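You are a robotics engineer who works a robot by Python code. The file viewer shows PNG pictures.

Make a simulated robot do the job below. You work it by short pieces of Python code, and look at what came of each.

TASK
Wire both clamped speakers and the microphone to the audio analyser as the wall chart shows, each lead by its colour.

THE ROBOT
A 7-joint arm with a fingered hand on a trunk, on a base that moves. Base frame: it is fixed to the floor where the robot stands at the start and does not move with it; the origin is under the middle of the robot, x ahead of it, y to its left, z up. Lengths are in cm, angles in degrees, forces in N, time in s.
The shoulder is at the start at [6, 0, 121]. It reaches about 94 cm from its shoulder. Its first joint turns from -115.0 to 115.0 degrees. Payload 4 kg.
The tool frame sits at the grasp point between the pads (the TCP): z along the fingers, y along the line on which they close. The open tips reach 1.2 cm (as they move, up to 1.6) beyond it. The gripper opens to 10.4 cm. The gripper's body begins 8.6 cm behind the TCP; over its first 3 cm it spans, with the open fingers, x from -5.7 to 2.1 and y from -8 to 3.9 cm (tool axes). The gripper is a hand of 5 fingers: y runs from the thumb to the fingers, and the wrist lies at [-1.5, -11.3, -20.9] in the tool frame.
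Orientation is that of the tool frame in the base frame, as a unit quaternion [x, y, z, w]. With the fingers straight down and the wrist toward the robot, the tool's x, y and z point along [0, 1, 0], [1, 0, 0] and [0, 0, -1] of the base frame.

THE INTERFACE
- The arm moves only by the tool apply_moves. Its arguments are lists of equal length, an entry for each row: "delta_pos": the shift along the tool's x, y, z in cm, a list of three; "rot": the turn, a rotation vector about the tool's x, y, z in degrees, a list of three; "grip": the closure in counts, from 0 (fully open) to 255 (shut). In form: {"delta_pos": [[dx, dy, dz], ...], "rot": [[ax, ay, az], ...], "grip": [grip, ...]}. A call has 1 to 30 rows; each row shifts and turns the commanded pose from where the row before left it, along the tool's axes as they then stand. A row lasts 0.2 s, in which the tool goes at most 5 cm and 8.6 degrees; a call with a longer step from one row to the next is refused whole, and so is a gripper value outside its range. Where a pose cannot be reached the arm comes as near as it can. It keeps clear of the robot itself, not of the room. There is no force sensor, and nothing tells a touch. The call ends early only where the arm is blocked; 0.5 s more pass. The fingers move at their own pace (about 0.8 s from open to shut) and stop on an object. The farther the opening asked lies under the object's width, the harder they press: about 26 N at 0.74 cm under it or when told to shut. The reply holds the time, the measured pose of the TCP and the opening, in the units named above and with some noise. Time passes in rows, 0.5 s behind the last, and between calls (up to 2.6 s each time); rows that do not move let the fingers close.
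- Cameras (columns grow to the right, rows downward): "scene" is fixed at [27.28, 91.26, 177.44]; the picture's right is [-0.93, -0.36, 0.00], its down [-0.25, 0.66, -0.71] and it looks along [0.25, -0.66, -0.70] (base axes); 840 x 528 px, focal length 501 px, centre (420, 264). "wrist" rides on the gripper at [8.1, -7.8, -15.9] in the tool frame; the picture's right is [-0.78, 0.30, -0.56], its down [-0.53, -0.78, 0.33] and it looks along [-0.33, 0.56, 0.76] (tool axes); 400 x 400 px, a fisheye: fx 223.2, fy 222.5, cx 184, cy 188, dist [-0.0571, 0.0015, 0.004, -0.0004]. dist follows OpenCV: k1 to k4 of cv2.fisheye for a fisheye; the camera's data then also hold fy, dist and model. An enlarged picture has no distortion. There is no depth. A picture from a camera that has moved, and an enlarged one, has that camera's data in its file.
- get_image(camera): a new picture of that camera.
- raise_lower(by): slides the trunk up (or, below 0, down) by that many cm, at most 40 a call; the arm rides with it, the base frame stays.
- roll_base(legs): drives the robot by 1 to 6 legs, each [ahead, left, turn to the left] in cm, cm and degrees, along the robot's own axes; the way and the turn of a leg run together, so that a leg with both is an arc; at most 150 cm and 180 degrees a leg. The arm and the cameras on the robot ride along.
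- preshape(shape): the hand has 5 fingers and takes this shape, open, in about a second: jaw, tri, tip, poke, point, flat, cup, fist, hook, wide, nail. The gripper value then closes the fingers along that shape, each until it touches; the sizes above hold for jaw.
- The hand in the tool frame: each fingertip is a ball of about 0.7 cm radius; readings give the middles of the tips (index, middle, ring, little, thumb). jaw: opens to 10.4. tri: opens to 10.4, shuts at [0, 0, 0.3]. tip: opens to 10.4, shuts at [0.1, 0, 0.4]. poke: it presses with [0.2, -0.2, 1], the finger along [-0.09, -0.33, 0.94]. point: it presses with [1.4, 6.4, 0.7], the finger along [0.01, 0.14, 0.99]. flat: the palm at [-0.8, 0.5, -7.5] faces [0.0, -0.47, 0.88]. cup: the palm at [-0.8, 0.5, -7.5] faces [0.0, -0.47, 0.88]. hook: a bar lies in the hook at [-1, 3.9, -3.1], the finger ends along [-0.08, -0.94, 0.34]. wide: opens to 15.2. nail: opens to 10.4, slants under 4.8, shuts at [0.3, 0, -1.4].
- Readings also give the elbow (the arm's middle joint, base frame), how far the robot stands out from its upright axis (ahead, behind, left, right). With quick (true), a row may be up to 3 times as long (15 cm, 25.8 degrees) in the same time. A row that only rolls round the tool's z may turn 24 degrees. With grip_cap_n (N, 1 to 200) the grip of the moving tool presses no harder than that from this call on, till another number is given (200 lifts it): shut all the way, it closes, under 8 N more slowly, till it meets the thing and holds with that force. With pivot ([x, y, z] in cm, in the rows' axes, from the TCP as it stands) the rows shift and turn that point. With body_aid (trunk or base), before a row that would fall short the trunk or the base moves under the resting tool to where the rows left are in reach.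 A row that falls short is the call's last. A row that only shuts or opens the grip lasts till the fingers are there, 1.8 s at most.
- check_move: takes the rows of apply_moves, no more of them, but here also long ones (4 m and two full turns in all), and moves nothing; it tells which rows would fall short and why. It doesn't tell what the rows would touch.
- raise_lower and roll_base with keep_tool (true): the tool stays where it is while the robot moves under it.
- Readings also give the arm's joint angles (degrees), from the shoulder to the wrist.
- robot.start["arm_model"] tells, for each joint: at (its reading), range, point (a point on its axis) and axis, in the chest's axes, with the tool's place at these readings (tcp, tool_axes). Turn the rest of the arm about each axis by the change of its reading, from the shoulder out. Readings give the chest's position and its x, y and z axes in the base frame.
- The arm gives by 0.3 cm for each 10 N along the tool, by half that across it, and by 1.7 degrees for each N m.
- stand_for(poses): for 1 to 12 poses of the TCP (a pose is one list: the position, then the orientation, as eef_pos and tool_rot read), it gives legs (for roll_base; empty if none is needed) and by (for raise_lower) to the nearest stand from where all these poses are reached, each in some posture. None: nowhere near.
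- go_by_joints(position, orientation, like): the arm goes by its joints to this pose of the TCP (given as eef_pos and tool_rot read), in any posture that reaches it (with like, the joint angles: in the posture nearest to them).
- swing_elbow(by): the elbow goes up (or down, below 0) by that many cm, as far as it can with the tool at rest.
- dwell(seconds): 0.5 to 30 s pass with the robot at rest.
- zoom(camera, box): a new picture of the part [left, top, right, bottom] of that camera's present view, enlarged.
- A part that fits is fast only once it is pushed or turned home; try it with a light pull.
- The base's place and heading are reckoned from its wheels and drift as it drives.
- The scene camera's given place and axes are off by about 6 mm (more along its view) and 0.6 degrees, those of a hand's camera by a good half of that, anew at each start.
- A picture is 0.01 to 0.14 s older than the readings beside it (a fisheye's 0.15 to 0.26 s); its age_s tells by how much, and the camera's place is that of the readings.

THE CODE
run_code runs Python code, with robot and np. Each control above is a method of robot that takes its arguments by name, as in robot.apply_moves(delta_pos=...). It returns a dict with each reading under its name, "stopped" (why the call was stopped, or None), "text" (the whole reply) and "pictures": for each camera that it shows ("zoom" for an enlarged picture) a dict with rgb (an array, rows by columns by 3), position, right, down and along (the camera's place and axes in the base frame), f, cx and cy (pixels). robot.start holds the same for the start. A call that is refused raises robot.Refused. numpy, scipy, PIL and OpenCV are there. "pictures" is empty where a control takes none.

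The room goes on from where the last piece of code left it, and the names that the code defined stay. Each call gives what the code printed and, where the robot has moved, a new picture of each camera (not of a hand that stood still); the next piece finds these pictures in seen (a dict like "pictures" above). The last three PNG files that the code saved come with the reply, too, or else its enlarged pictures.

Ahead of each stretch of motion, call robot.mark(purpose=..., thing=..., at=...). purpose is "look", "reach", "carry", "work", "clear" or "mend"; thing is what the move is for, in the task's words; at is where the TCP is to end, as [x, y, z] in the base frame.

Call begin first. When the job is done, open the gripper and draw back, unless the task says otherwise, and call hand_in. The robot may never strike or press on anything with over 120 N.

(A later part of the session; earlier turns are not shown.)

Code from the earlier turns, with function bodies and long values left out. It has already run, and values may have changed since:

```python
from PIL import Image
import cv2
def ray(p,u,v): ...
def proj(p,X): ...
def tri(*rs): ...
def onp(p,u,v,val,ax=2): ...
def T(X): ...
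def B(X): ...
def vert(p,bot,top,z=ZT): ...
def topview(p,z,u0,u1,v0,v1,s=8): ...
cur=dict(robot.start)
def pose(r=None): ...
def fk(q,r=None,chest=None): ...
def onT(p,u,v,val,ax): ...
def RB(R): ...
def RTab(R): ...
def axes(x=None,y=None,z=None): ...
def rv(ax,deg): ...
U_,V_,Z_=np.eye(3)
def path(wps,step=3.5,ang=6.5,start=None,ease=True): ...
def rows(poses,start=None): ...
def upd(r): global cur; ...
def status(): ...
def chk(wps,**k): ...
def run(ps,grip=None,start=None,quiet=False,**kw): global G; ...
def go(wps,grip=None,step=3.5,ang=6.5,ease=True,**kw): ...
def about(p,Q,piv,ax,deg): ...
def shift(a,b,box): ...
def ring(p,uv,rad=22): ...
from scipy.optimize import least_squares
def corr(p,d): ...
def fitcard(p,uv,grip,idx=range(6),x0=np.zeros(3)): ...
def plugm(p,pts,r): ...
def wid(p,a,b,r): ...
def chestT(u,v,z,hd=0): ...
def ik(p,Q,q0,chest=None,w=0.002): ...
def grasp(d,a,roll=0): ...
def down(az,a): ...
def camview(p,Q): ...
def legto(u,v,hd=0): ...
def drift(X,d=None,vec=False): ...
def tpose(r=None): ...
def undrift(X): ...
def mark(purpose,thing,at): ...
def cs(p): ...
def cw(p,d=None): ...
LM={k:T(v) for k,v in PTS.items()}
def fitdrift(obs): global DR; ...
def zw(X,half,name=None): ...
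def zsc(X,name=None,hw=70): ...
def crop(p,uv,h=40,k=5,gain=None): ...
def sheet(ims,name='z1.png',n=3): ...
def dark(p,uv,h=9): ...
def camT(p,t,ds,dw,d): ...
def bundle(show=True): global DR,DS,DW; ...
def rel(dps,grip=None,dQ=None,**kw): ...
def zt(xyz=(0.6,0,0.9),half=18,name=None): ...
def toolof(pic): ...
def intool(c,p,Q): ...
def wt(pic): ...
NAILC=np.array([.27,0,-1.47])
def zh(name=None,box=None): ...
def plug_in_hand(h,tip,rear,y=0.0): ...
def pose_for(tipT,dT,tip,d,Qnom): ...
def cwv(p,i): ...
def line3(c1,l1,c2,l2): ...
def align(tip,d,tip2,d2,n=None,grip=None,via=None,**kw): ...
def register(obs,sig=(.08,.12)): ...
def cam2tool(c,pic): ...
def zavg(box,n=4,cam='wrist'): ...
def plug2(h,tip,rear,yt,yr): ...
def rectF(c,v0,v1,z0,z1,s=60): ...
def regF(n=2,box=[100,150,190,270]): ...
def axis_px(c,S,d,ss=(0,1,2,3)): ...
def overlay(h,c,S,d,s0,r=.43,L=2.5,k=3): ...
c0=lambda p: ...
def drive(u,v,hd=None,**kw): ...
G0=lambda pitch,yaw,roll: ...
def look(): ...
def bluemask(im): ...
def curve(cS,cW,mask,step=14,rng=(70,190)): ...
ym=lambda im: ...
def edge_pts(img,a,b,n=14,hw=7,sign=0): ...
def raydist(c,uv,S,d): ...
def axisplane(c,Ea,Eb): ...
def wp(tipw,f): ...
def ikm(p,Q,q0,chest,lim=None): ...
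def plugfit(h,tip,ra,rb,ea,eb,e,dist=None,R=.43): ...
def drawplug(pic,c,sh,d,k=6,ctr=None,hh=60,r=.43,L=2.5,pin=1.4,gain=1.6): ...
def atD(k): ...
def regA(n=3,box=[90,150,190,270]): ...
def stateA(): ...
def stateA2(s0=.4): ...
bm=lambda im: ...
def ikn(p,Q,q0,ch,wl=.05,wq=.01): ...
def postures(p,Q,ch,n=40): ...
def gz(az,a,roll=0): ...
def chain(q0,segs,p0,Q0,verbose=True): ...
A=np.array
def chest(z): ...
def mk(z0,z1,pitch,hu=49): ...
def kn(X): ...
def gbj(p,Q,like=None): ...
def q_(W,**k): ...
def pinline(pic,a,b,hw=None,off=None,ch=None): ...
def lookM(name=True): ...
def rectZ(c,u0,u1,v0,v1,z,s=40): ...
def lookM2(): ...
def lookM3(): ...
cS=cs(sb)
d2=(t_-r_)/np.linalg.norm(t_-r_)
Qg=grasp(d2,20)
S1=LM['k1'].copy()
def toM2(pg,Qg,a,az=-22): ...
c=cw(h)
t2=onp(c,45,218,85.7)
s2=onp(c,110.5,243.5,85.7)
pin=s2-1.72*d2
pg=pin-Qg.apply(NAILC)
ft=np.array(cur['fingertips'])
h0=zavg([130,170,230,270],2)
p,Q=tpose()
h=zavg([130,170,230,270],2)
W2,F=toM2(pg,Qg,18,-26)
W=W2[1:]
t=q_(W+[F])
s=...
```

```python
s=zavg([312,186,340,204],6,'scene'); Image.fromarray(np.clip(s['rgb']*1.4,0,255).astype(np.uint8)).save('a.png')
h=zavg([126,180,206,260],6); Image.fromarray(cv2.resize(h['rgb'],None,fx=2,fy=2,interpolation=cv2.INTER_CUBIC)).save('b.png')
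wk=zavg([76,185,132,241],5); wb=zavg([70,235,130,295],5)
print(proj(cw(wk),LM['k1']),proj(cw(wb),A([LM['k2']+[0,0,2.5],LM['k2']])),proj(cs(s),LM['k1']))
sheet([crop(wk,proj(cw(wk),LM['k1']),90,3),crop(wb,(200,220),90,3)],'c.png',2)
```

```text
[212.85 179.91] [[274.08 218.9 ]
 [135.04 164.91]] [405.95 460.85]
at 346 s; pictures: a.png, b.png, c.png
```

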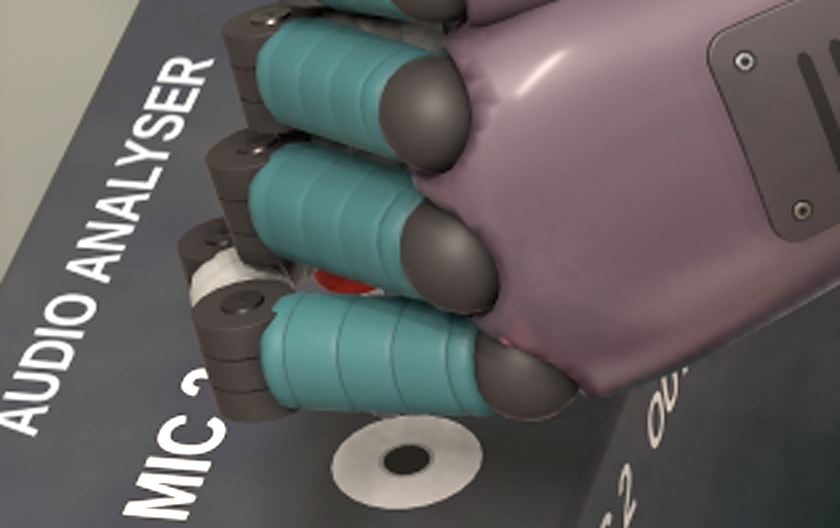

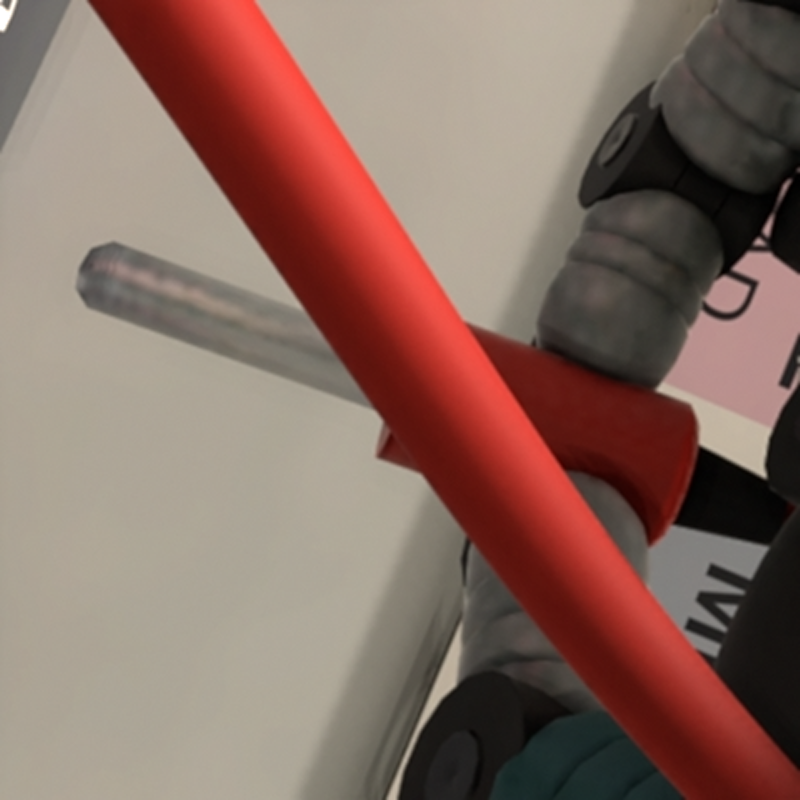

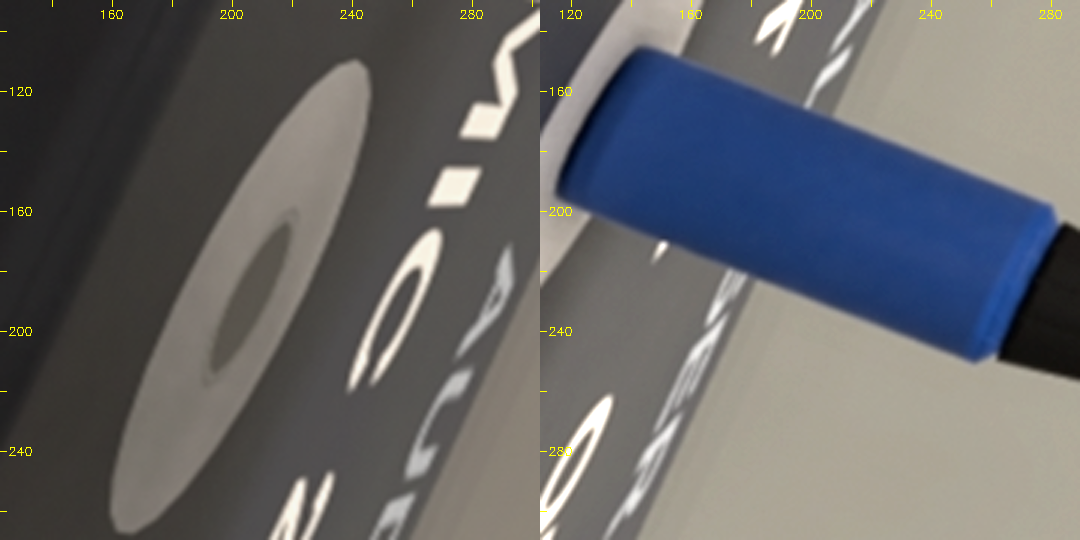

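```python
LM['k2top']=LM['k2']+[0,0,2.47]
c=register([(wk,'k1',(205.8,188.5),.5),(wb,'k2',(130.5,170),1.5),(wb,'k2top',(267.5,224),1.5)],sig=(.15,.15))
fw=pinline(h,(62,146),(135,175),hw=4,off=16.5,ch=lambda g:g.sum(2)); print(fw(39),fw(190))
Image.fromarray(crop(s,(365,340),90,4,1.6)).save('a.png')
def fitred(cW,tip_px,line_px,cS,rim_px,x0,extra=None):
    def unpack(x):
        d=A([x[3],x[4],-1.]); return x[:3],d/np.linalg.norm(d)
    t=np.linspace(0,2*np.pi,720)
    def f(x):
        tp,d=unpack(x); a=np.cross(d,U_);a/=np.linalg.norm(a);b=np.cross(d,a); circ=np.outer(np.cos(t),a)+np.outer(np.sin(t),b)
        res=list((proj(cW,tp-.03*d)-tip_px)/A([1.5,.7]))
        q0,q1=proj(cW,tp),proj(cW,tp-3*d); n=A([-(q1-q0)[1],(q1-q0)[0]]); n/=np.linalg.norm(n); res.append((A(line_px)-q0)@n/.5)
        R=proj(cS,tp-2.97*d+.7*circ)
        for u in rim_px: res.append(np.linalg.norm(R-u,axis=1).min()/1.)
        if extra: res+=extra(tp,d,circ)
        return A(res)
    s_=least_squares(f,x0,diff_step=1e-5,x_scale=.1); print('res',s_.fun.round(1)); return unpack(s_.x)
cW=c(h); cS=cs(s)
def extra(tp,d,circ):
    o=[]
    for u,k,rr in (((188.5,228.5),2.97,.7),((347,202),5.42,.7),((325,272),5.42,.7)):
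        o.append(np.linalg.norm(proj(cW,tp-k*d+rr*circ)-u,axis=1).min()/1.5)
    o.append((proj(cS,tp)[0]+1-382)/3)
    return o
tip,d=fitred(cW,fw(39),fw(170),cS,A([(314,276),(324,286.5),(345,292.5),(365,293)])-[.7,-1.3],np.r_[S1+[-.5,1.5,2.2],0,0],extra); print(tip-S1,d)
pr,Qr=cam2tool(cW,h); tipT=Qr.inv().apply(tip-pr); dT=Qr.inv().apply(d); print(tipT,dT,tipT-4.7*dT,proj(cS,tip))
Image.fromarray(drawplug(s,cS,tip-2.97*d,d,4,ctr=A([365,340]),hh=90,r=.7,pin=2.97)).save('b.png')
```

```text
reg [ 0.12 -0.12 -0.08  0.01  0.02  0.04] res [ 0.2 -0.2 -0.3  0.6 -0.3 -0.1]
w [27.4 27.7 29.8] slope 0.406 res 0.52
(39, 135.94337627149463) (190, 197.26171199647086)
res [-0.2  3.5  5.9  1.1  1.8  1.2  2.2  2.1  5.9  3.1  0.3]
[-0.3   1.4   2.21] [ 0.02 -0.05 -1.  ]
[ 4.65 -0.44  0.38] [ 0.94 -0.04  0.35] [ 0.25 -0.26 -1.26] [381.99 408.07]
at 346 s; pictures: a.png, b.png
```

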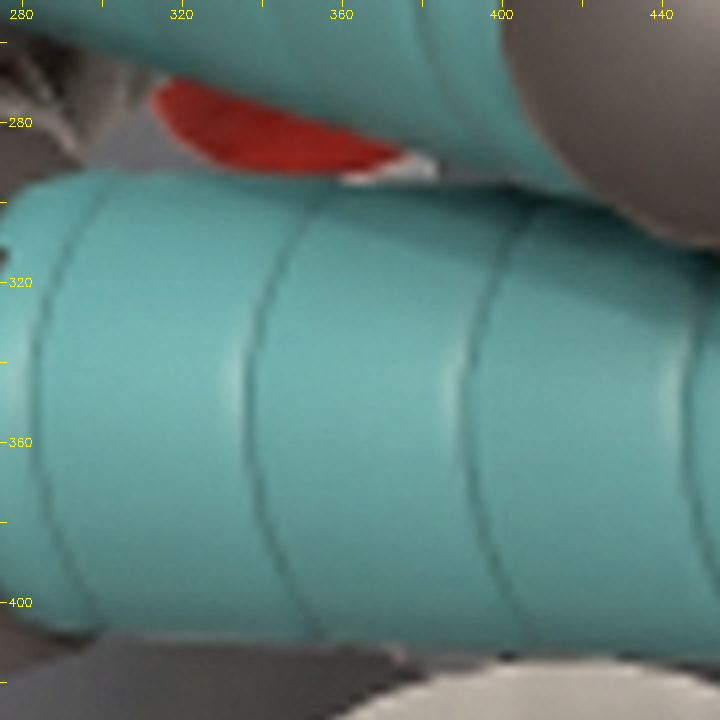

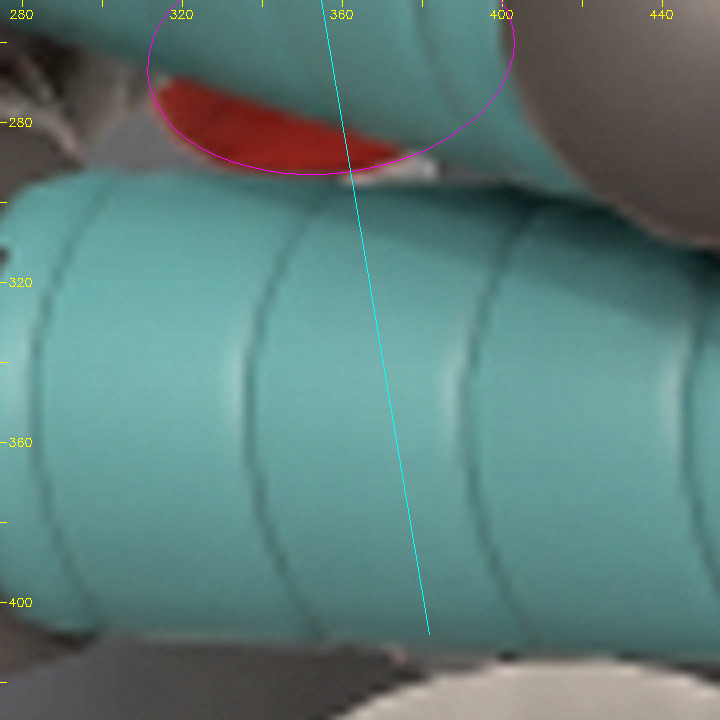

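```python
cR=c(wk); wF=zavg([60,130,170,240],4); REFM=rectF(c(wF),-16,-7,94.3,97.8); Image.fromarray(REFM).save('c.png')
d=A([.02,-.04,-1.]); d/=np.linalg.norm(d)
mark('carry','red lead plug to MIC 2',tpose()[0]+S1+[0,0,.55]-tip)
r=align(tip,d,S1+[0,0,.55],-Z_,grip=255)
def regM(n=3,box=[70,130,180,240]):
    w=zavg(box,n); b_=rectF(cw(w),-16,-7,94.3,97.8); sh=shift({'rgb':REFM},{'rgb':b_},(215,60,445,150))
    off=np.array([0,sh[0]/60,sh[1]/60]); print('regM',off,round(float(sh[2]),2))
    return w,(lambda p:{**cw(p),'position':cw(p)['position']+off})
def lookK():
    wF,c=regM(); h=zavg([126,180,206,260],5); s=zavg([312,186,340,204],5,'scene')
    im=cv2.resize(h['rgb'],None,fx=2,fy=2,interpolation=cv2.INTER_CUBIC); a=(proj(c(h),A([S1,S1+7*Z_]))+.5)*2; cv2.polylines(im,[a.astype(np.int32)],False,(0,255,255),1); Image.fromarray(im).save('b.png')
    im=crop(s,(390,380),110,3.5,1.6); o=A([280,270]); a=(proj(cs(s),A([S1,S1+4*Z_]))+[.7,-1.3]-o+.5)*3.5; cv2.polylines(im,[a.astype(np.int32)],False,(0,255,255),1); Image.fromarray(im).save('a.png')
    print(tpose()[0],cur['fingertips'][0],cur['fingertips'][4],cur['opening']); return h,s,c
h,s,c=lookK()
```

```text
t 347.7 stop None TCP(bench) [ 85.55 -12.89 102.63] x [-0.3   0.17 -0.94] z [ 0.85 -0.4  -0.34] open 0.62 
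 q [19.4, 67.1, -5.8, 67.1, -55.3, -44.9, -34.9] elbow [ 41.08  -4.11 135.13] chest [  5.5    8.06 121.66] base [3.35, 9.25, 10.7]
 err [-0.09 -0.05  0.09] 0.35
regM [ 0.    0.   -0.02] 0.99
[ 85.55 -12.89 102.63] [0.41, 0.95, -1.35] [0.32, -1.27, -1.52] 0.62
at 348 s; pictures: scene, wrist, c.png, b.png, a.png
```

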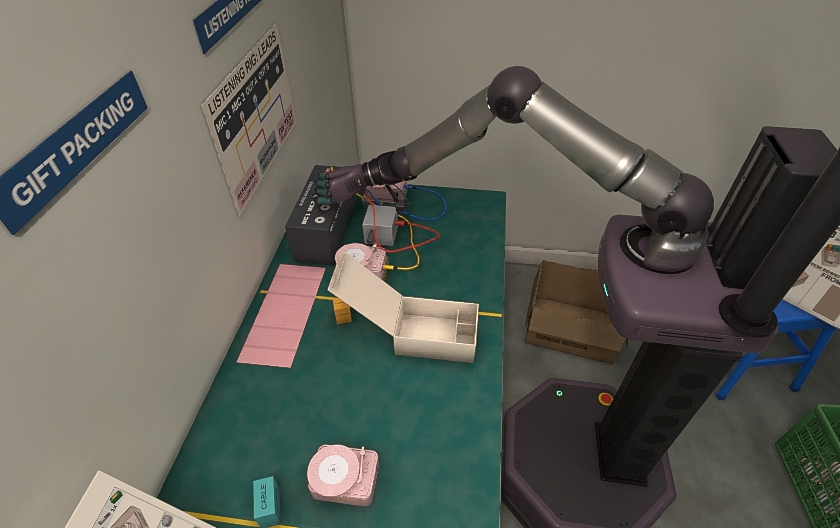

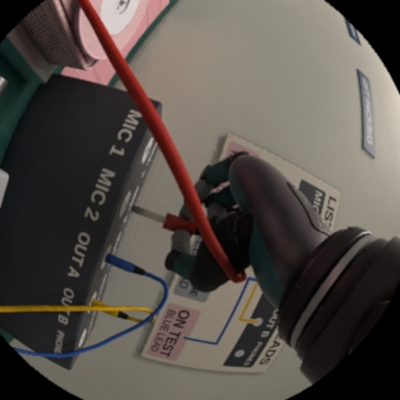

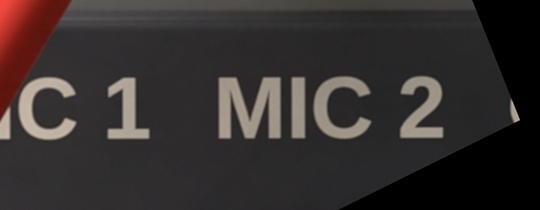

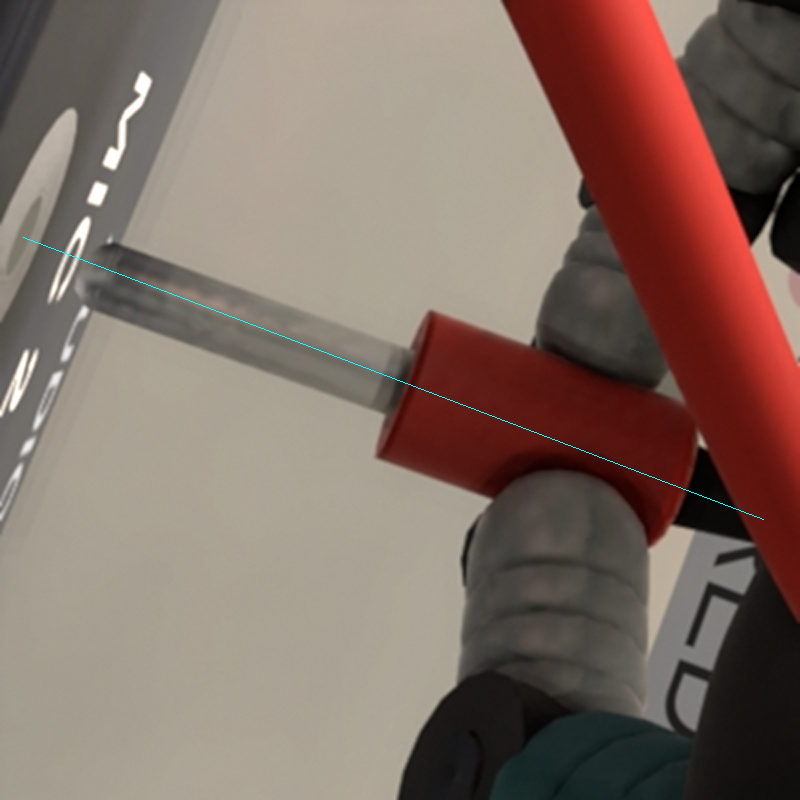

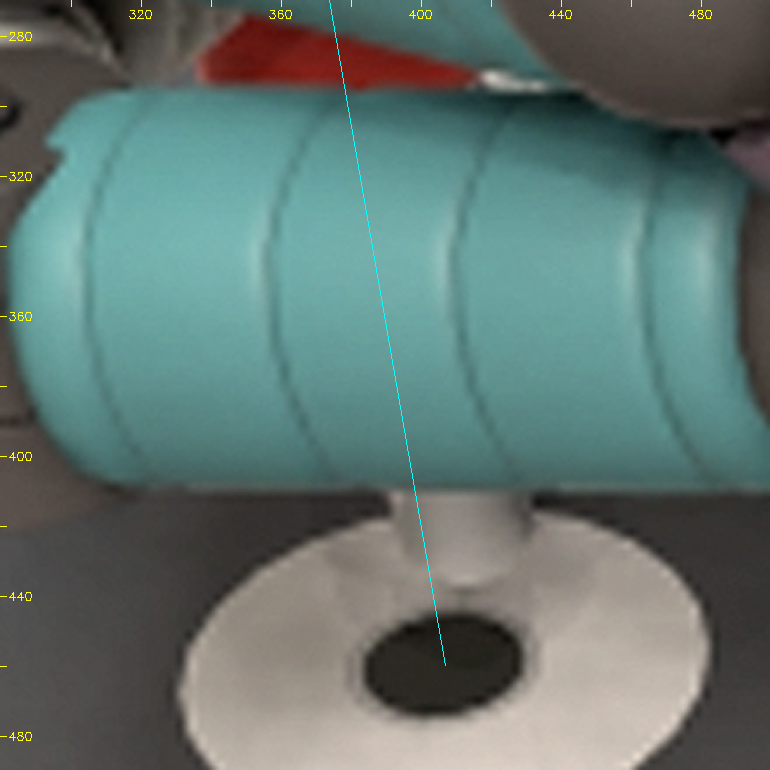

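```python
cS=cs(s); o=A([.7,-1.3])
tip,d,e=line3(c(h),[(39,135),(336,237)],cS,[A([413.5,427])-o,A([382,290])-o]); print(tip-S1,d,e)
mark('work','red lead plug into MIC 2',tpose()[0]+[0,0,-3.5])
r=align(tip,d,S1+[0,0,.15],-Z_,n=3,grip=255)
h,s,c=lookK()
```

```text
[-0.17 -0.1   0.59] [-0.03 -0.03 -1.  ] [0.01, 0.01]
t 348.7 stop None TCP(bench) [ 85.59 -12.97 102.17] x [-0.26  0.21 -0.94] z [ 0.86 -0.39 -0.33] open 0.62 
 q [20.4, 68.6, -4.8, 66.7, -53.3, -47.5, -36.2] elbow [ 40.95  -4.38 134.59] chest [  5.5    8.06 121.66] base [3.35, 9.25, 10.7]
 err [ 0.03 -0.04 -0.06] 0.41
regM [ 0.   -0.08 -0.03] 0.99
[ 85.59 -12.97 102.17] [0.41, 0.95, -1.35] [0.32, -1.27, -1.52] 0.62
at 349 s; pictures: scene, wrist, b.png, a.png
```

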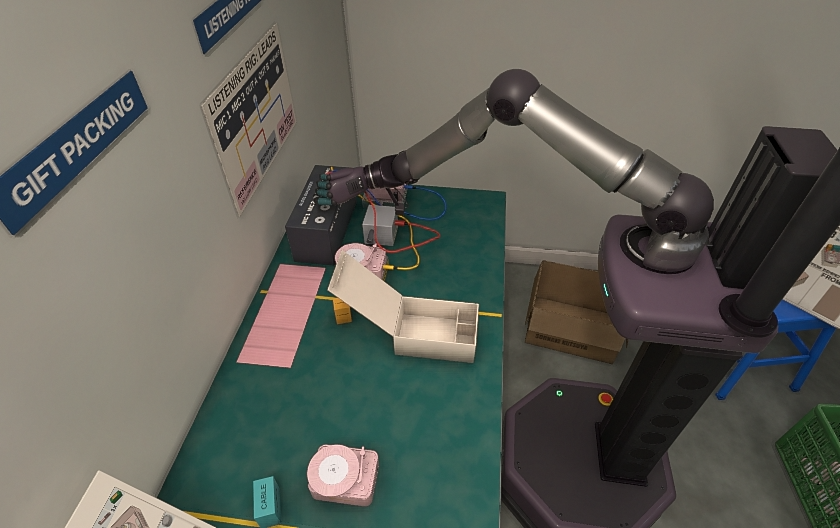

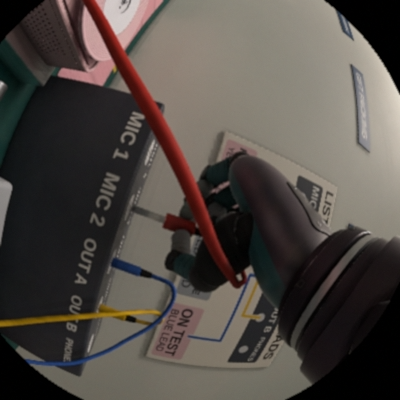

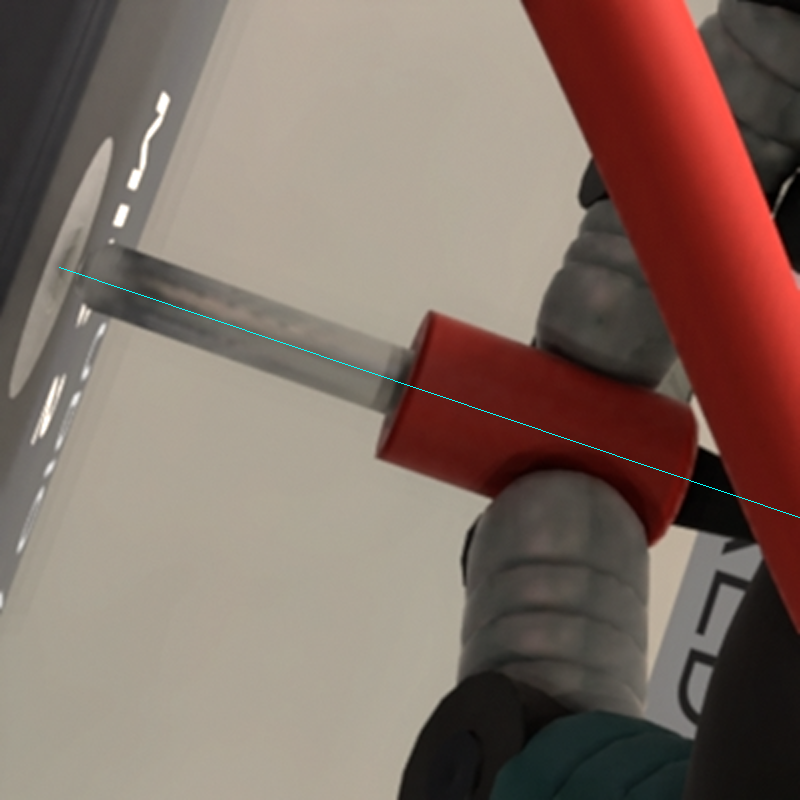

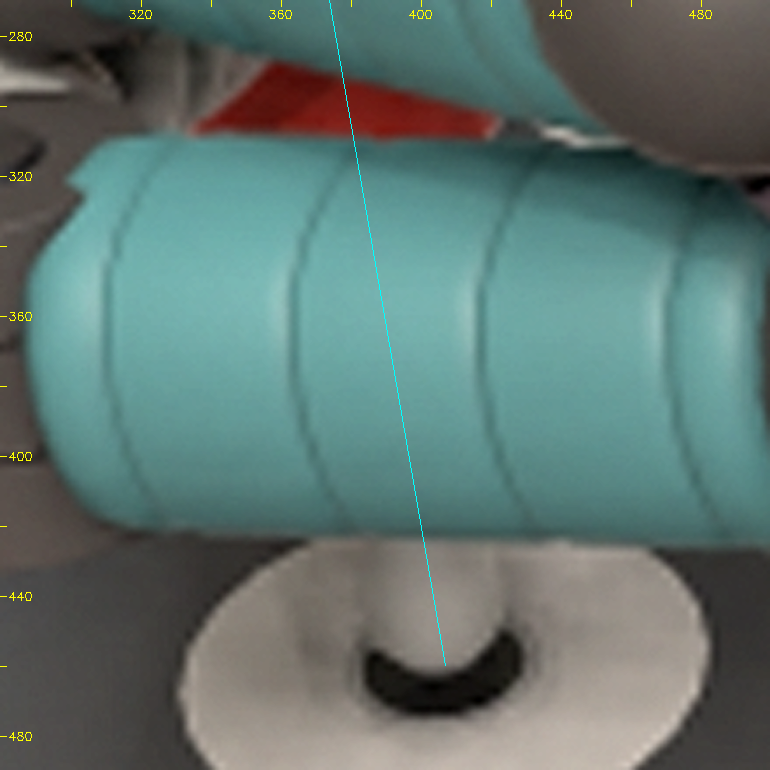

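```python
p0=tpose()[0]
r=rel([[0,0,-.25],[0,0,-.4],[0,0,-.5],[0,0,-.5],[0,0,-.4]],255,quiet=True,grip_cap_n=12); print(tpose()[0]-p0)
h,s,c=lookK()
```

```text
[ 0.15  0.03 -1.83]
regM [0.   0.08 0.23] 0.99
[ 85.74 -12.94 100.34] [0.37, 0.98, -1.36] [0.15, -1.31, -1.53] 0.62
at 350 s; pictures: scene, wrist, b.png, a.png
```

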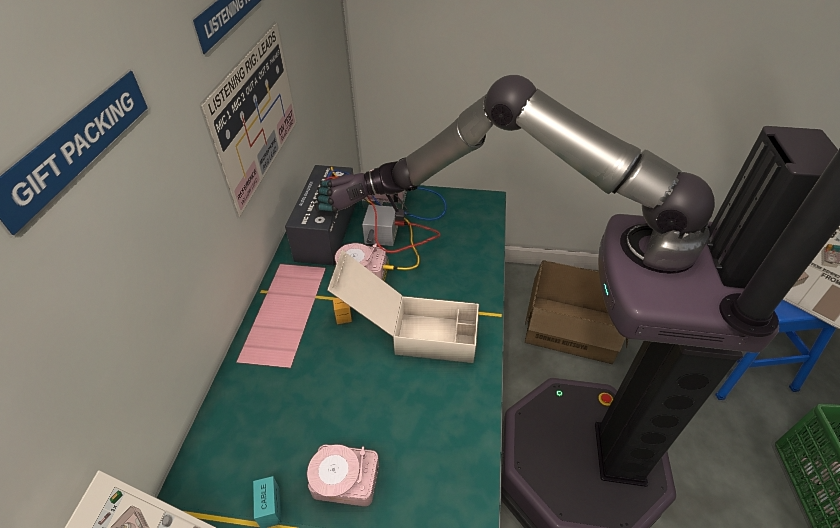

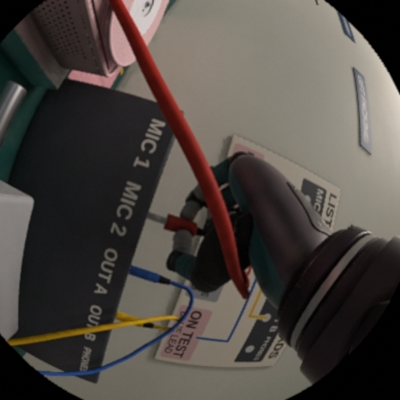

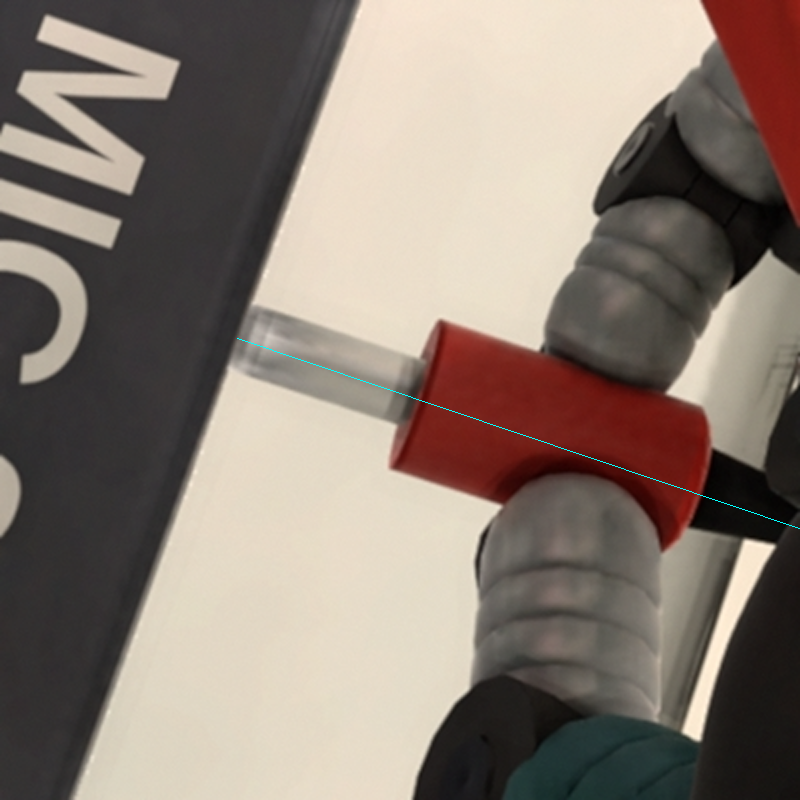

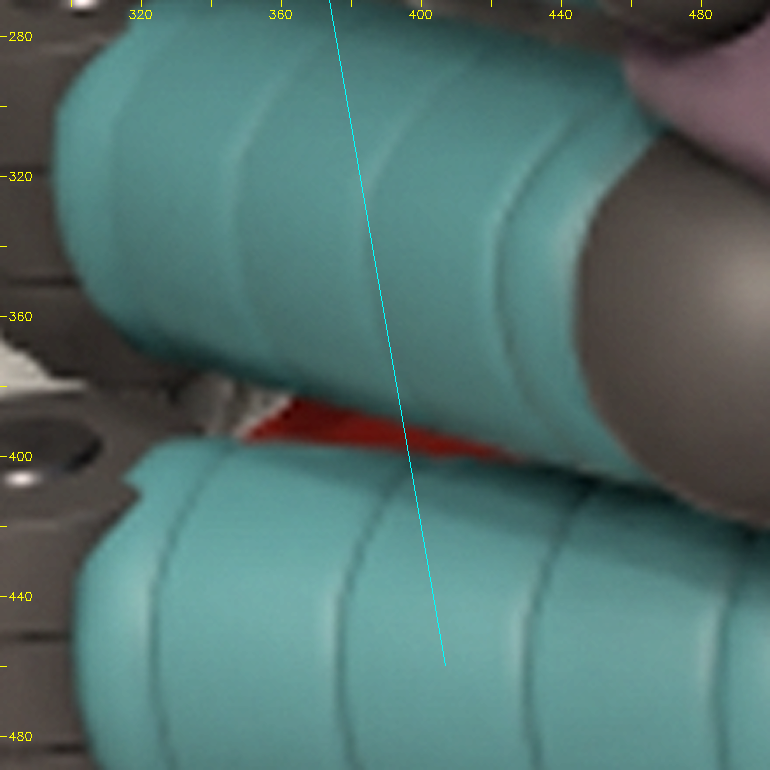

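```python
p0=tpose()[0]
r=rel([[0,-.04,-.15],[0,-.02,-.3],[0,-.02,-.3],[0,0,-.25]],255,quiet=True,grip_cap_n=17); print(tpose()[0]-p0)
def lookK2(s0):
    wF,c=regM(2); h=zavg([140,185,220,265],4); Image.fromarray(overlay(h,c(h),S1,Z_,s0,r=.7,k=2)).save('b.png'); print(tpose()[0],cur['fingertips'][0],cur['fingertips'][4],cur['opening']); return h,c
h,c=lookK2(.9)
```

```text
[-0.13 -0.05 -0.5 ]
regM [ 0.   -0.07  0.13] 1.0
[ 85.61 -12.98  99.84] [0.27, 0.91, -1.28] [0.08, -1.31, -1.69] 0.66
at 351 s; pictures: scene, wrist, b.png
```

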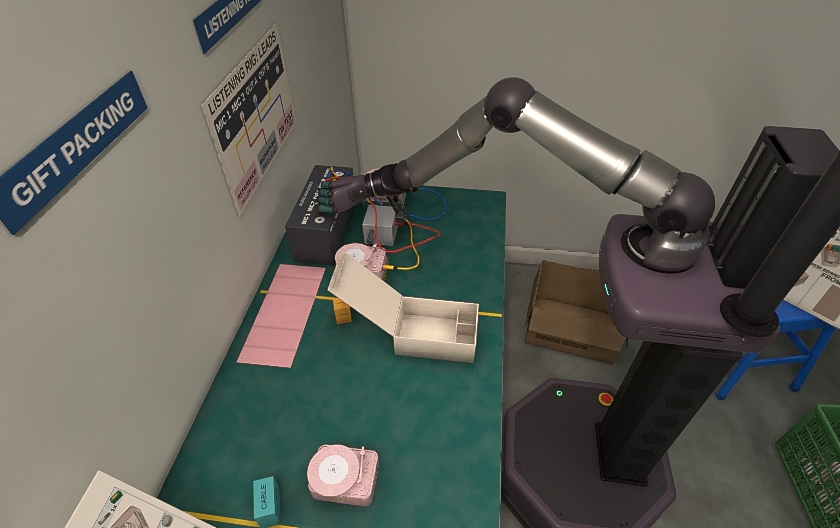

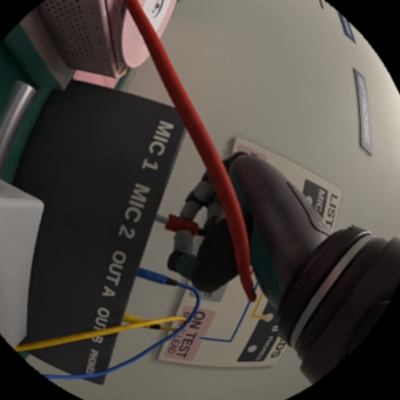

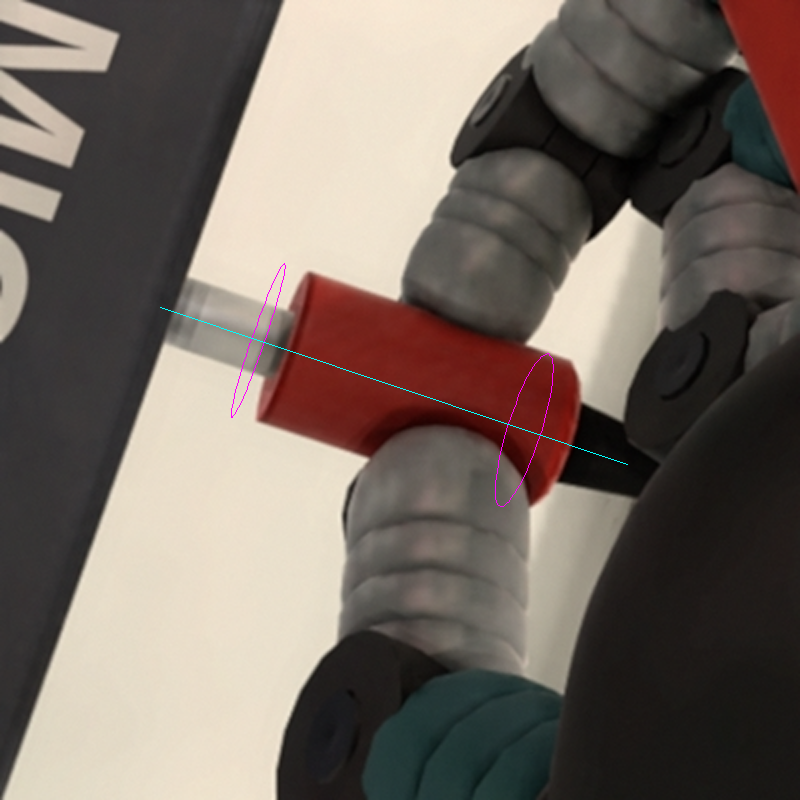

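```python
p0=tpose()[0]
r=rel([[.02,-.03,-.25],[.02,-.03,-.25],[0,0,-.2]],255,quiet=True,grip_cap_n=19); print(tpose()[0]-p0)
h,c=lookK2(.5)
```

```text
[ 0.16 -0.   -0.8 ]
regM [0.   0.03 0.22] 0.99
[ 85.77 -12.99  99.04] [0.38, 0.86, -1.34] [0.08, -1.31, -1.69] 0.63
at 352 s; pictures: scene, wrist, b.png
```

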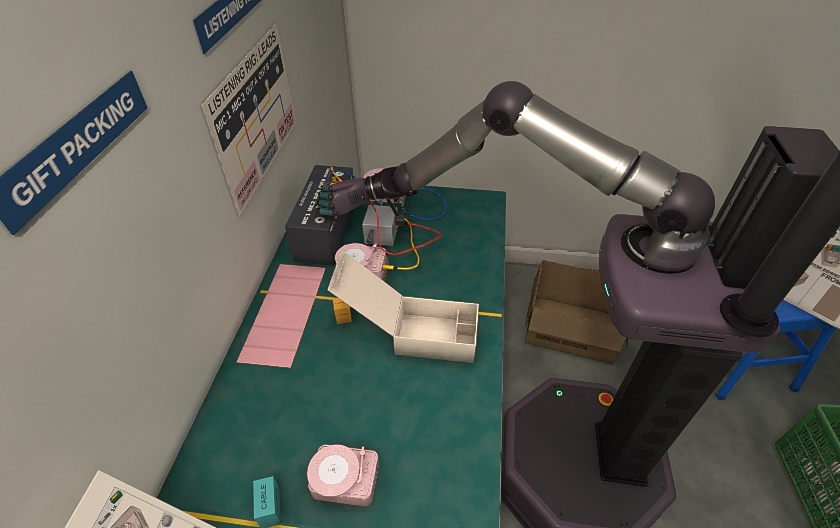

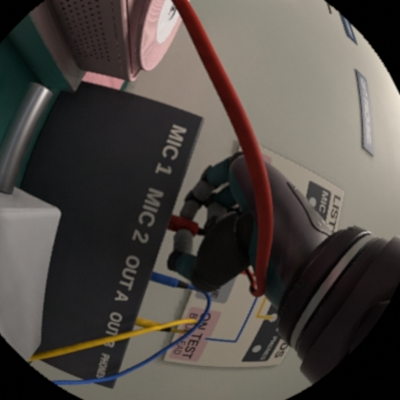

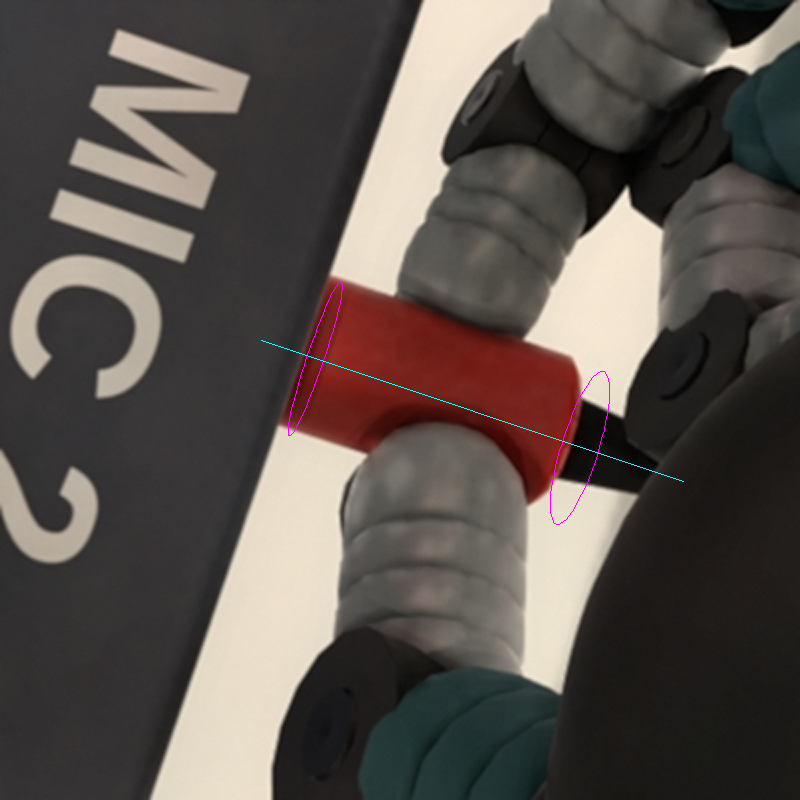

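```python
hprev=h
r=rel([[0,-.01,-.2],[0,-.01,-.2]],255,quiet=True)
h,c=lookK2(0); print(shift(hprev,h,(5,20,120,190)))
```

```text
regM [0.   0.1  0.25] 0.99
[ 85.78 -13.    98.82] [0.38, 0.86, -1.34] [0.08, -1.31, -1.69] 0.64
(np.int64(5), np.int64(1), np.float32(0.99619603))
at 353 s; pictures: scene, wrist, b.png
```

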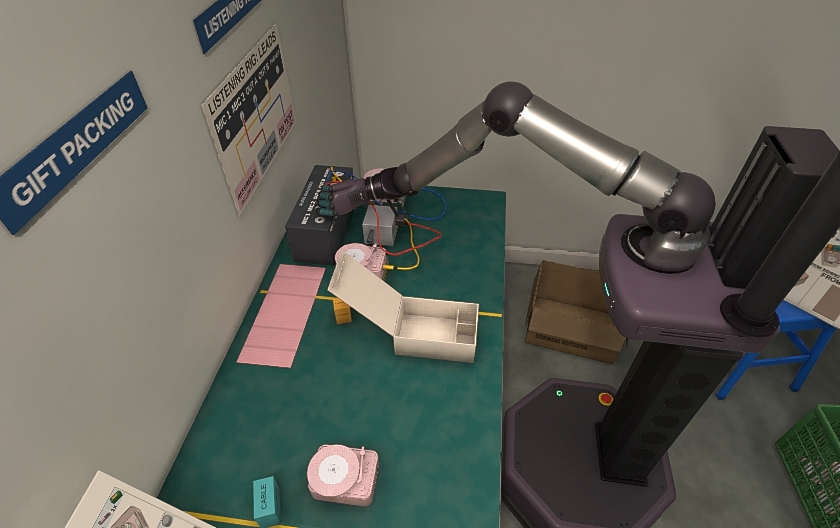

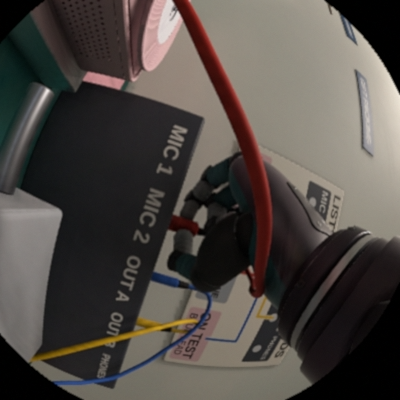

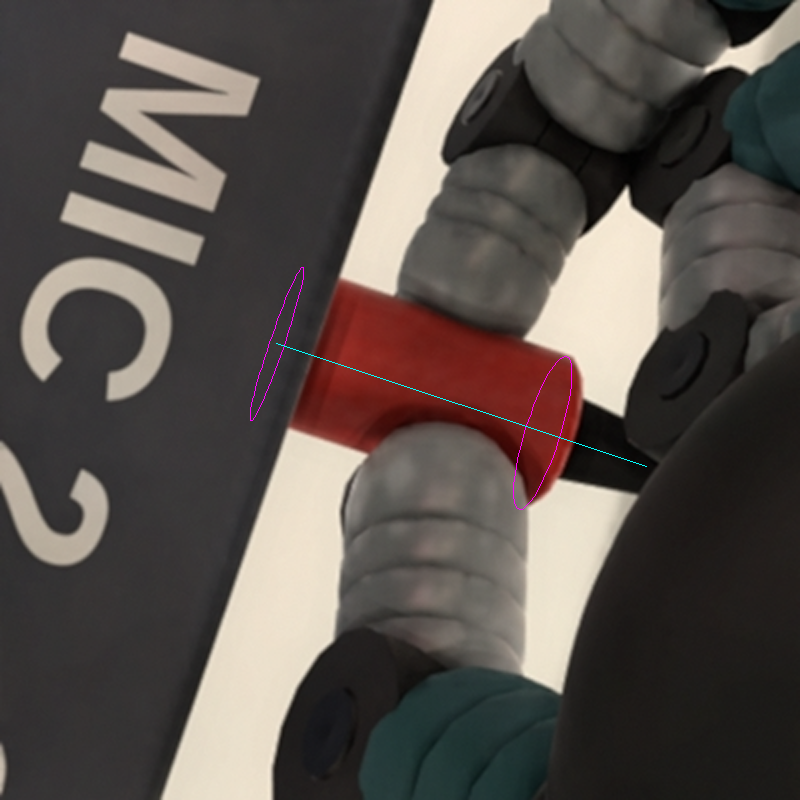

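```python
wy=zavg([120,240,200,320],4); Image.fromarray(overlay(wy,c(wy),LM['k2'],Z_,0,r=.44,k=2)).save('c.png')
hprev=h
r=rel([[-.02,.06,.35],[-.02,.06,.35],[0,.02,.25],[0,0,.2]],255,quiet=True)
h,c=lookK2(0); print(shift(hprev,h,(25,20,130,190)))
s=zavg([300,150,470,290],3,'scene'); Image.fromarray(s['rgb']).save('a.png')
```

```text
regM [0.   0.03 0.02] 0.99
[ 85.71 -13.04  98.97] [0.38, 0.86, -1.34] [0.28, -1.33, -1.53] 0.57
(np.int64(-12), np.int64(0), np.float32(0.99746054))
at 354 s; pictures: scene, wrist, c.png, b.png, a.png
```

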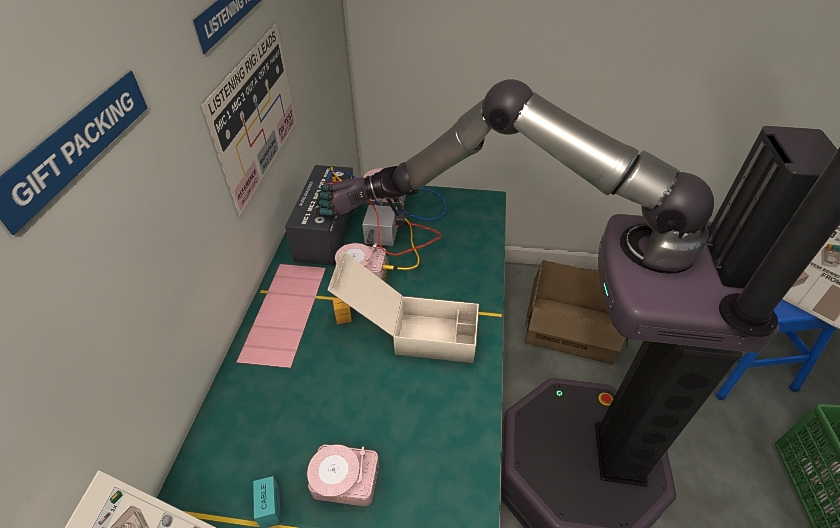

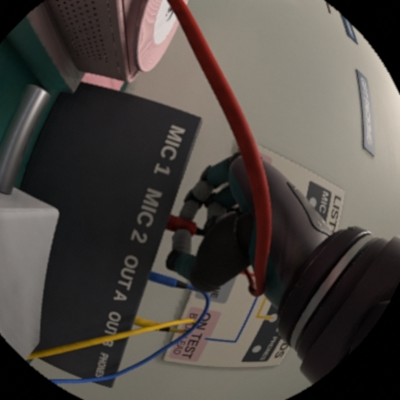

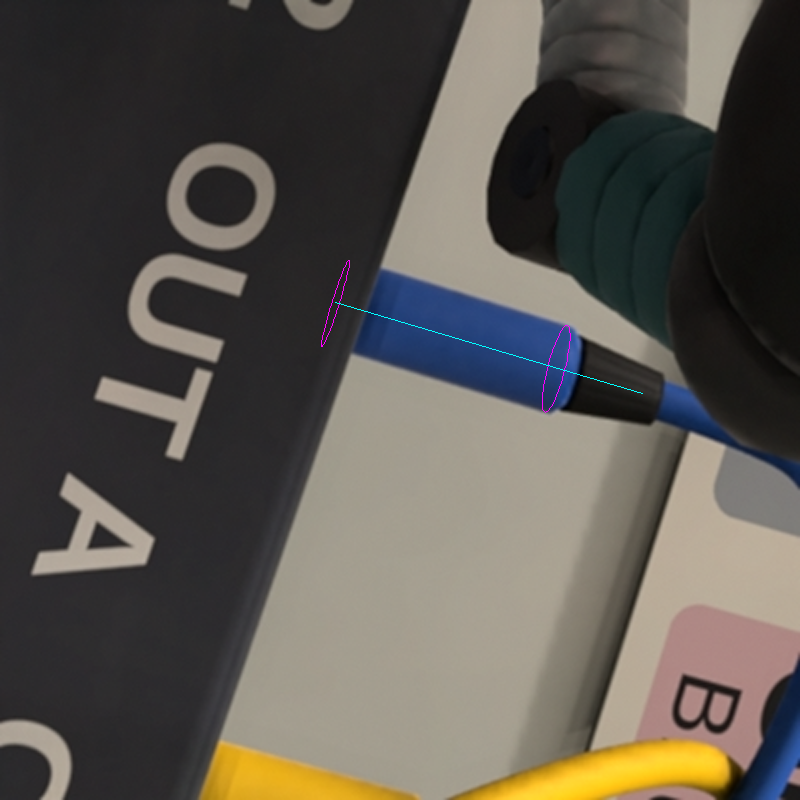

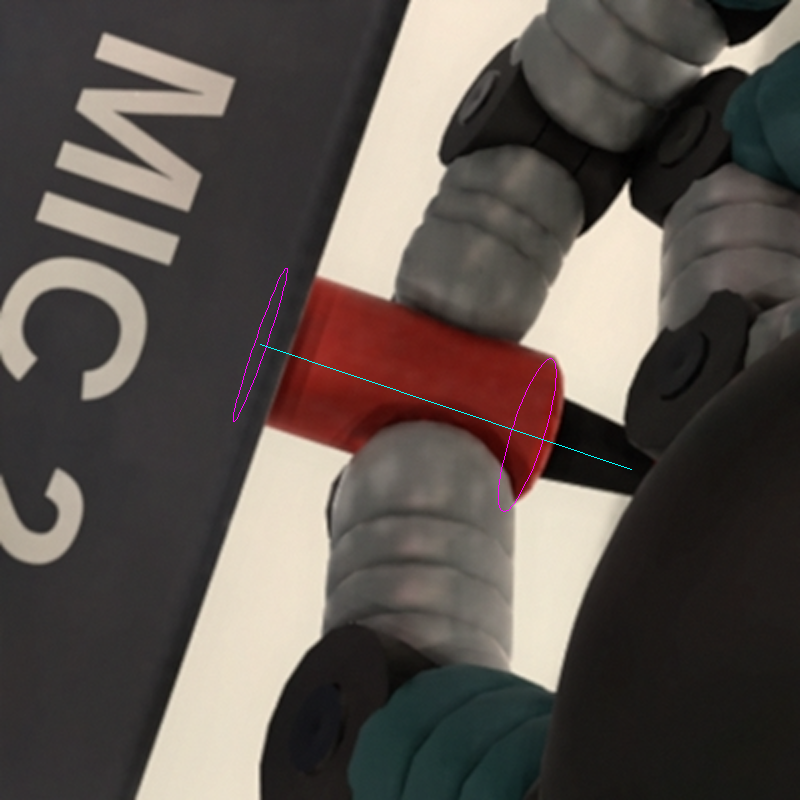

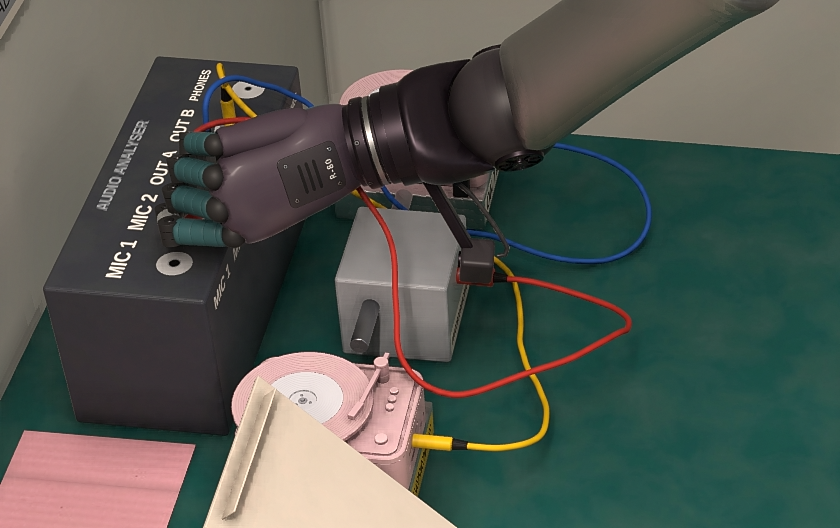

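```python
p,Q=tpose(); hp=Q.apply([0,0,1]); hp[2]=0; hp/=np.linalg.norm(hp)
W=[(p-3*hp+[0,.1,.3],Q),(p-12*hp+[0,1,2.5],rv(Q.apply([0,1,0]),8)*Q)]
t=q_(W); print(t)
mark('clear','red lead plug in MIC 2',W[-1][0])
r=rel([[0,0,-.15]],200,quiet=True)
r=go(W,200,step=2.)
s=zavg([300,150,470,290],3,'scene'); Image.fromarray(s['rgb']).save('a.png')
wv=zavg([0,60,280,340],2); Image.fromarray(cv2.resize(wv['rgb'],None,fx=2,fy=2)).save('b.png')
```

```text
(5, 'every row is in reach')
t 357.1 stop None TCP(bench) [ 74.59  -7.07 101.44] x [-0.38  0.26 -0.89] z [ 0.81 -0.36 -0.46] open 2.32 
 q [19.8, 55.2, -3.1, 94.9, -49.6, -51.2, -43.7] elbow [ 38.01  -2.85 141.81] chest [  5.48   8.1  121.96] base [3.35, 9.25, 10.7]
 err [-0.21 -0.03 -0.03] 0.25
at 357 s; pictures: scene, wrist, a.png, b.png
```

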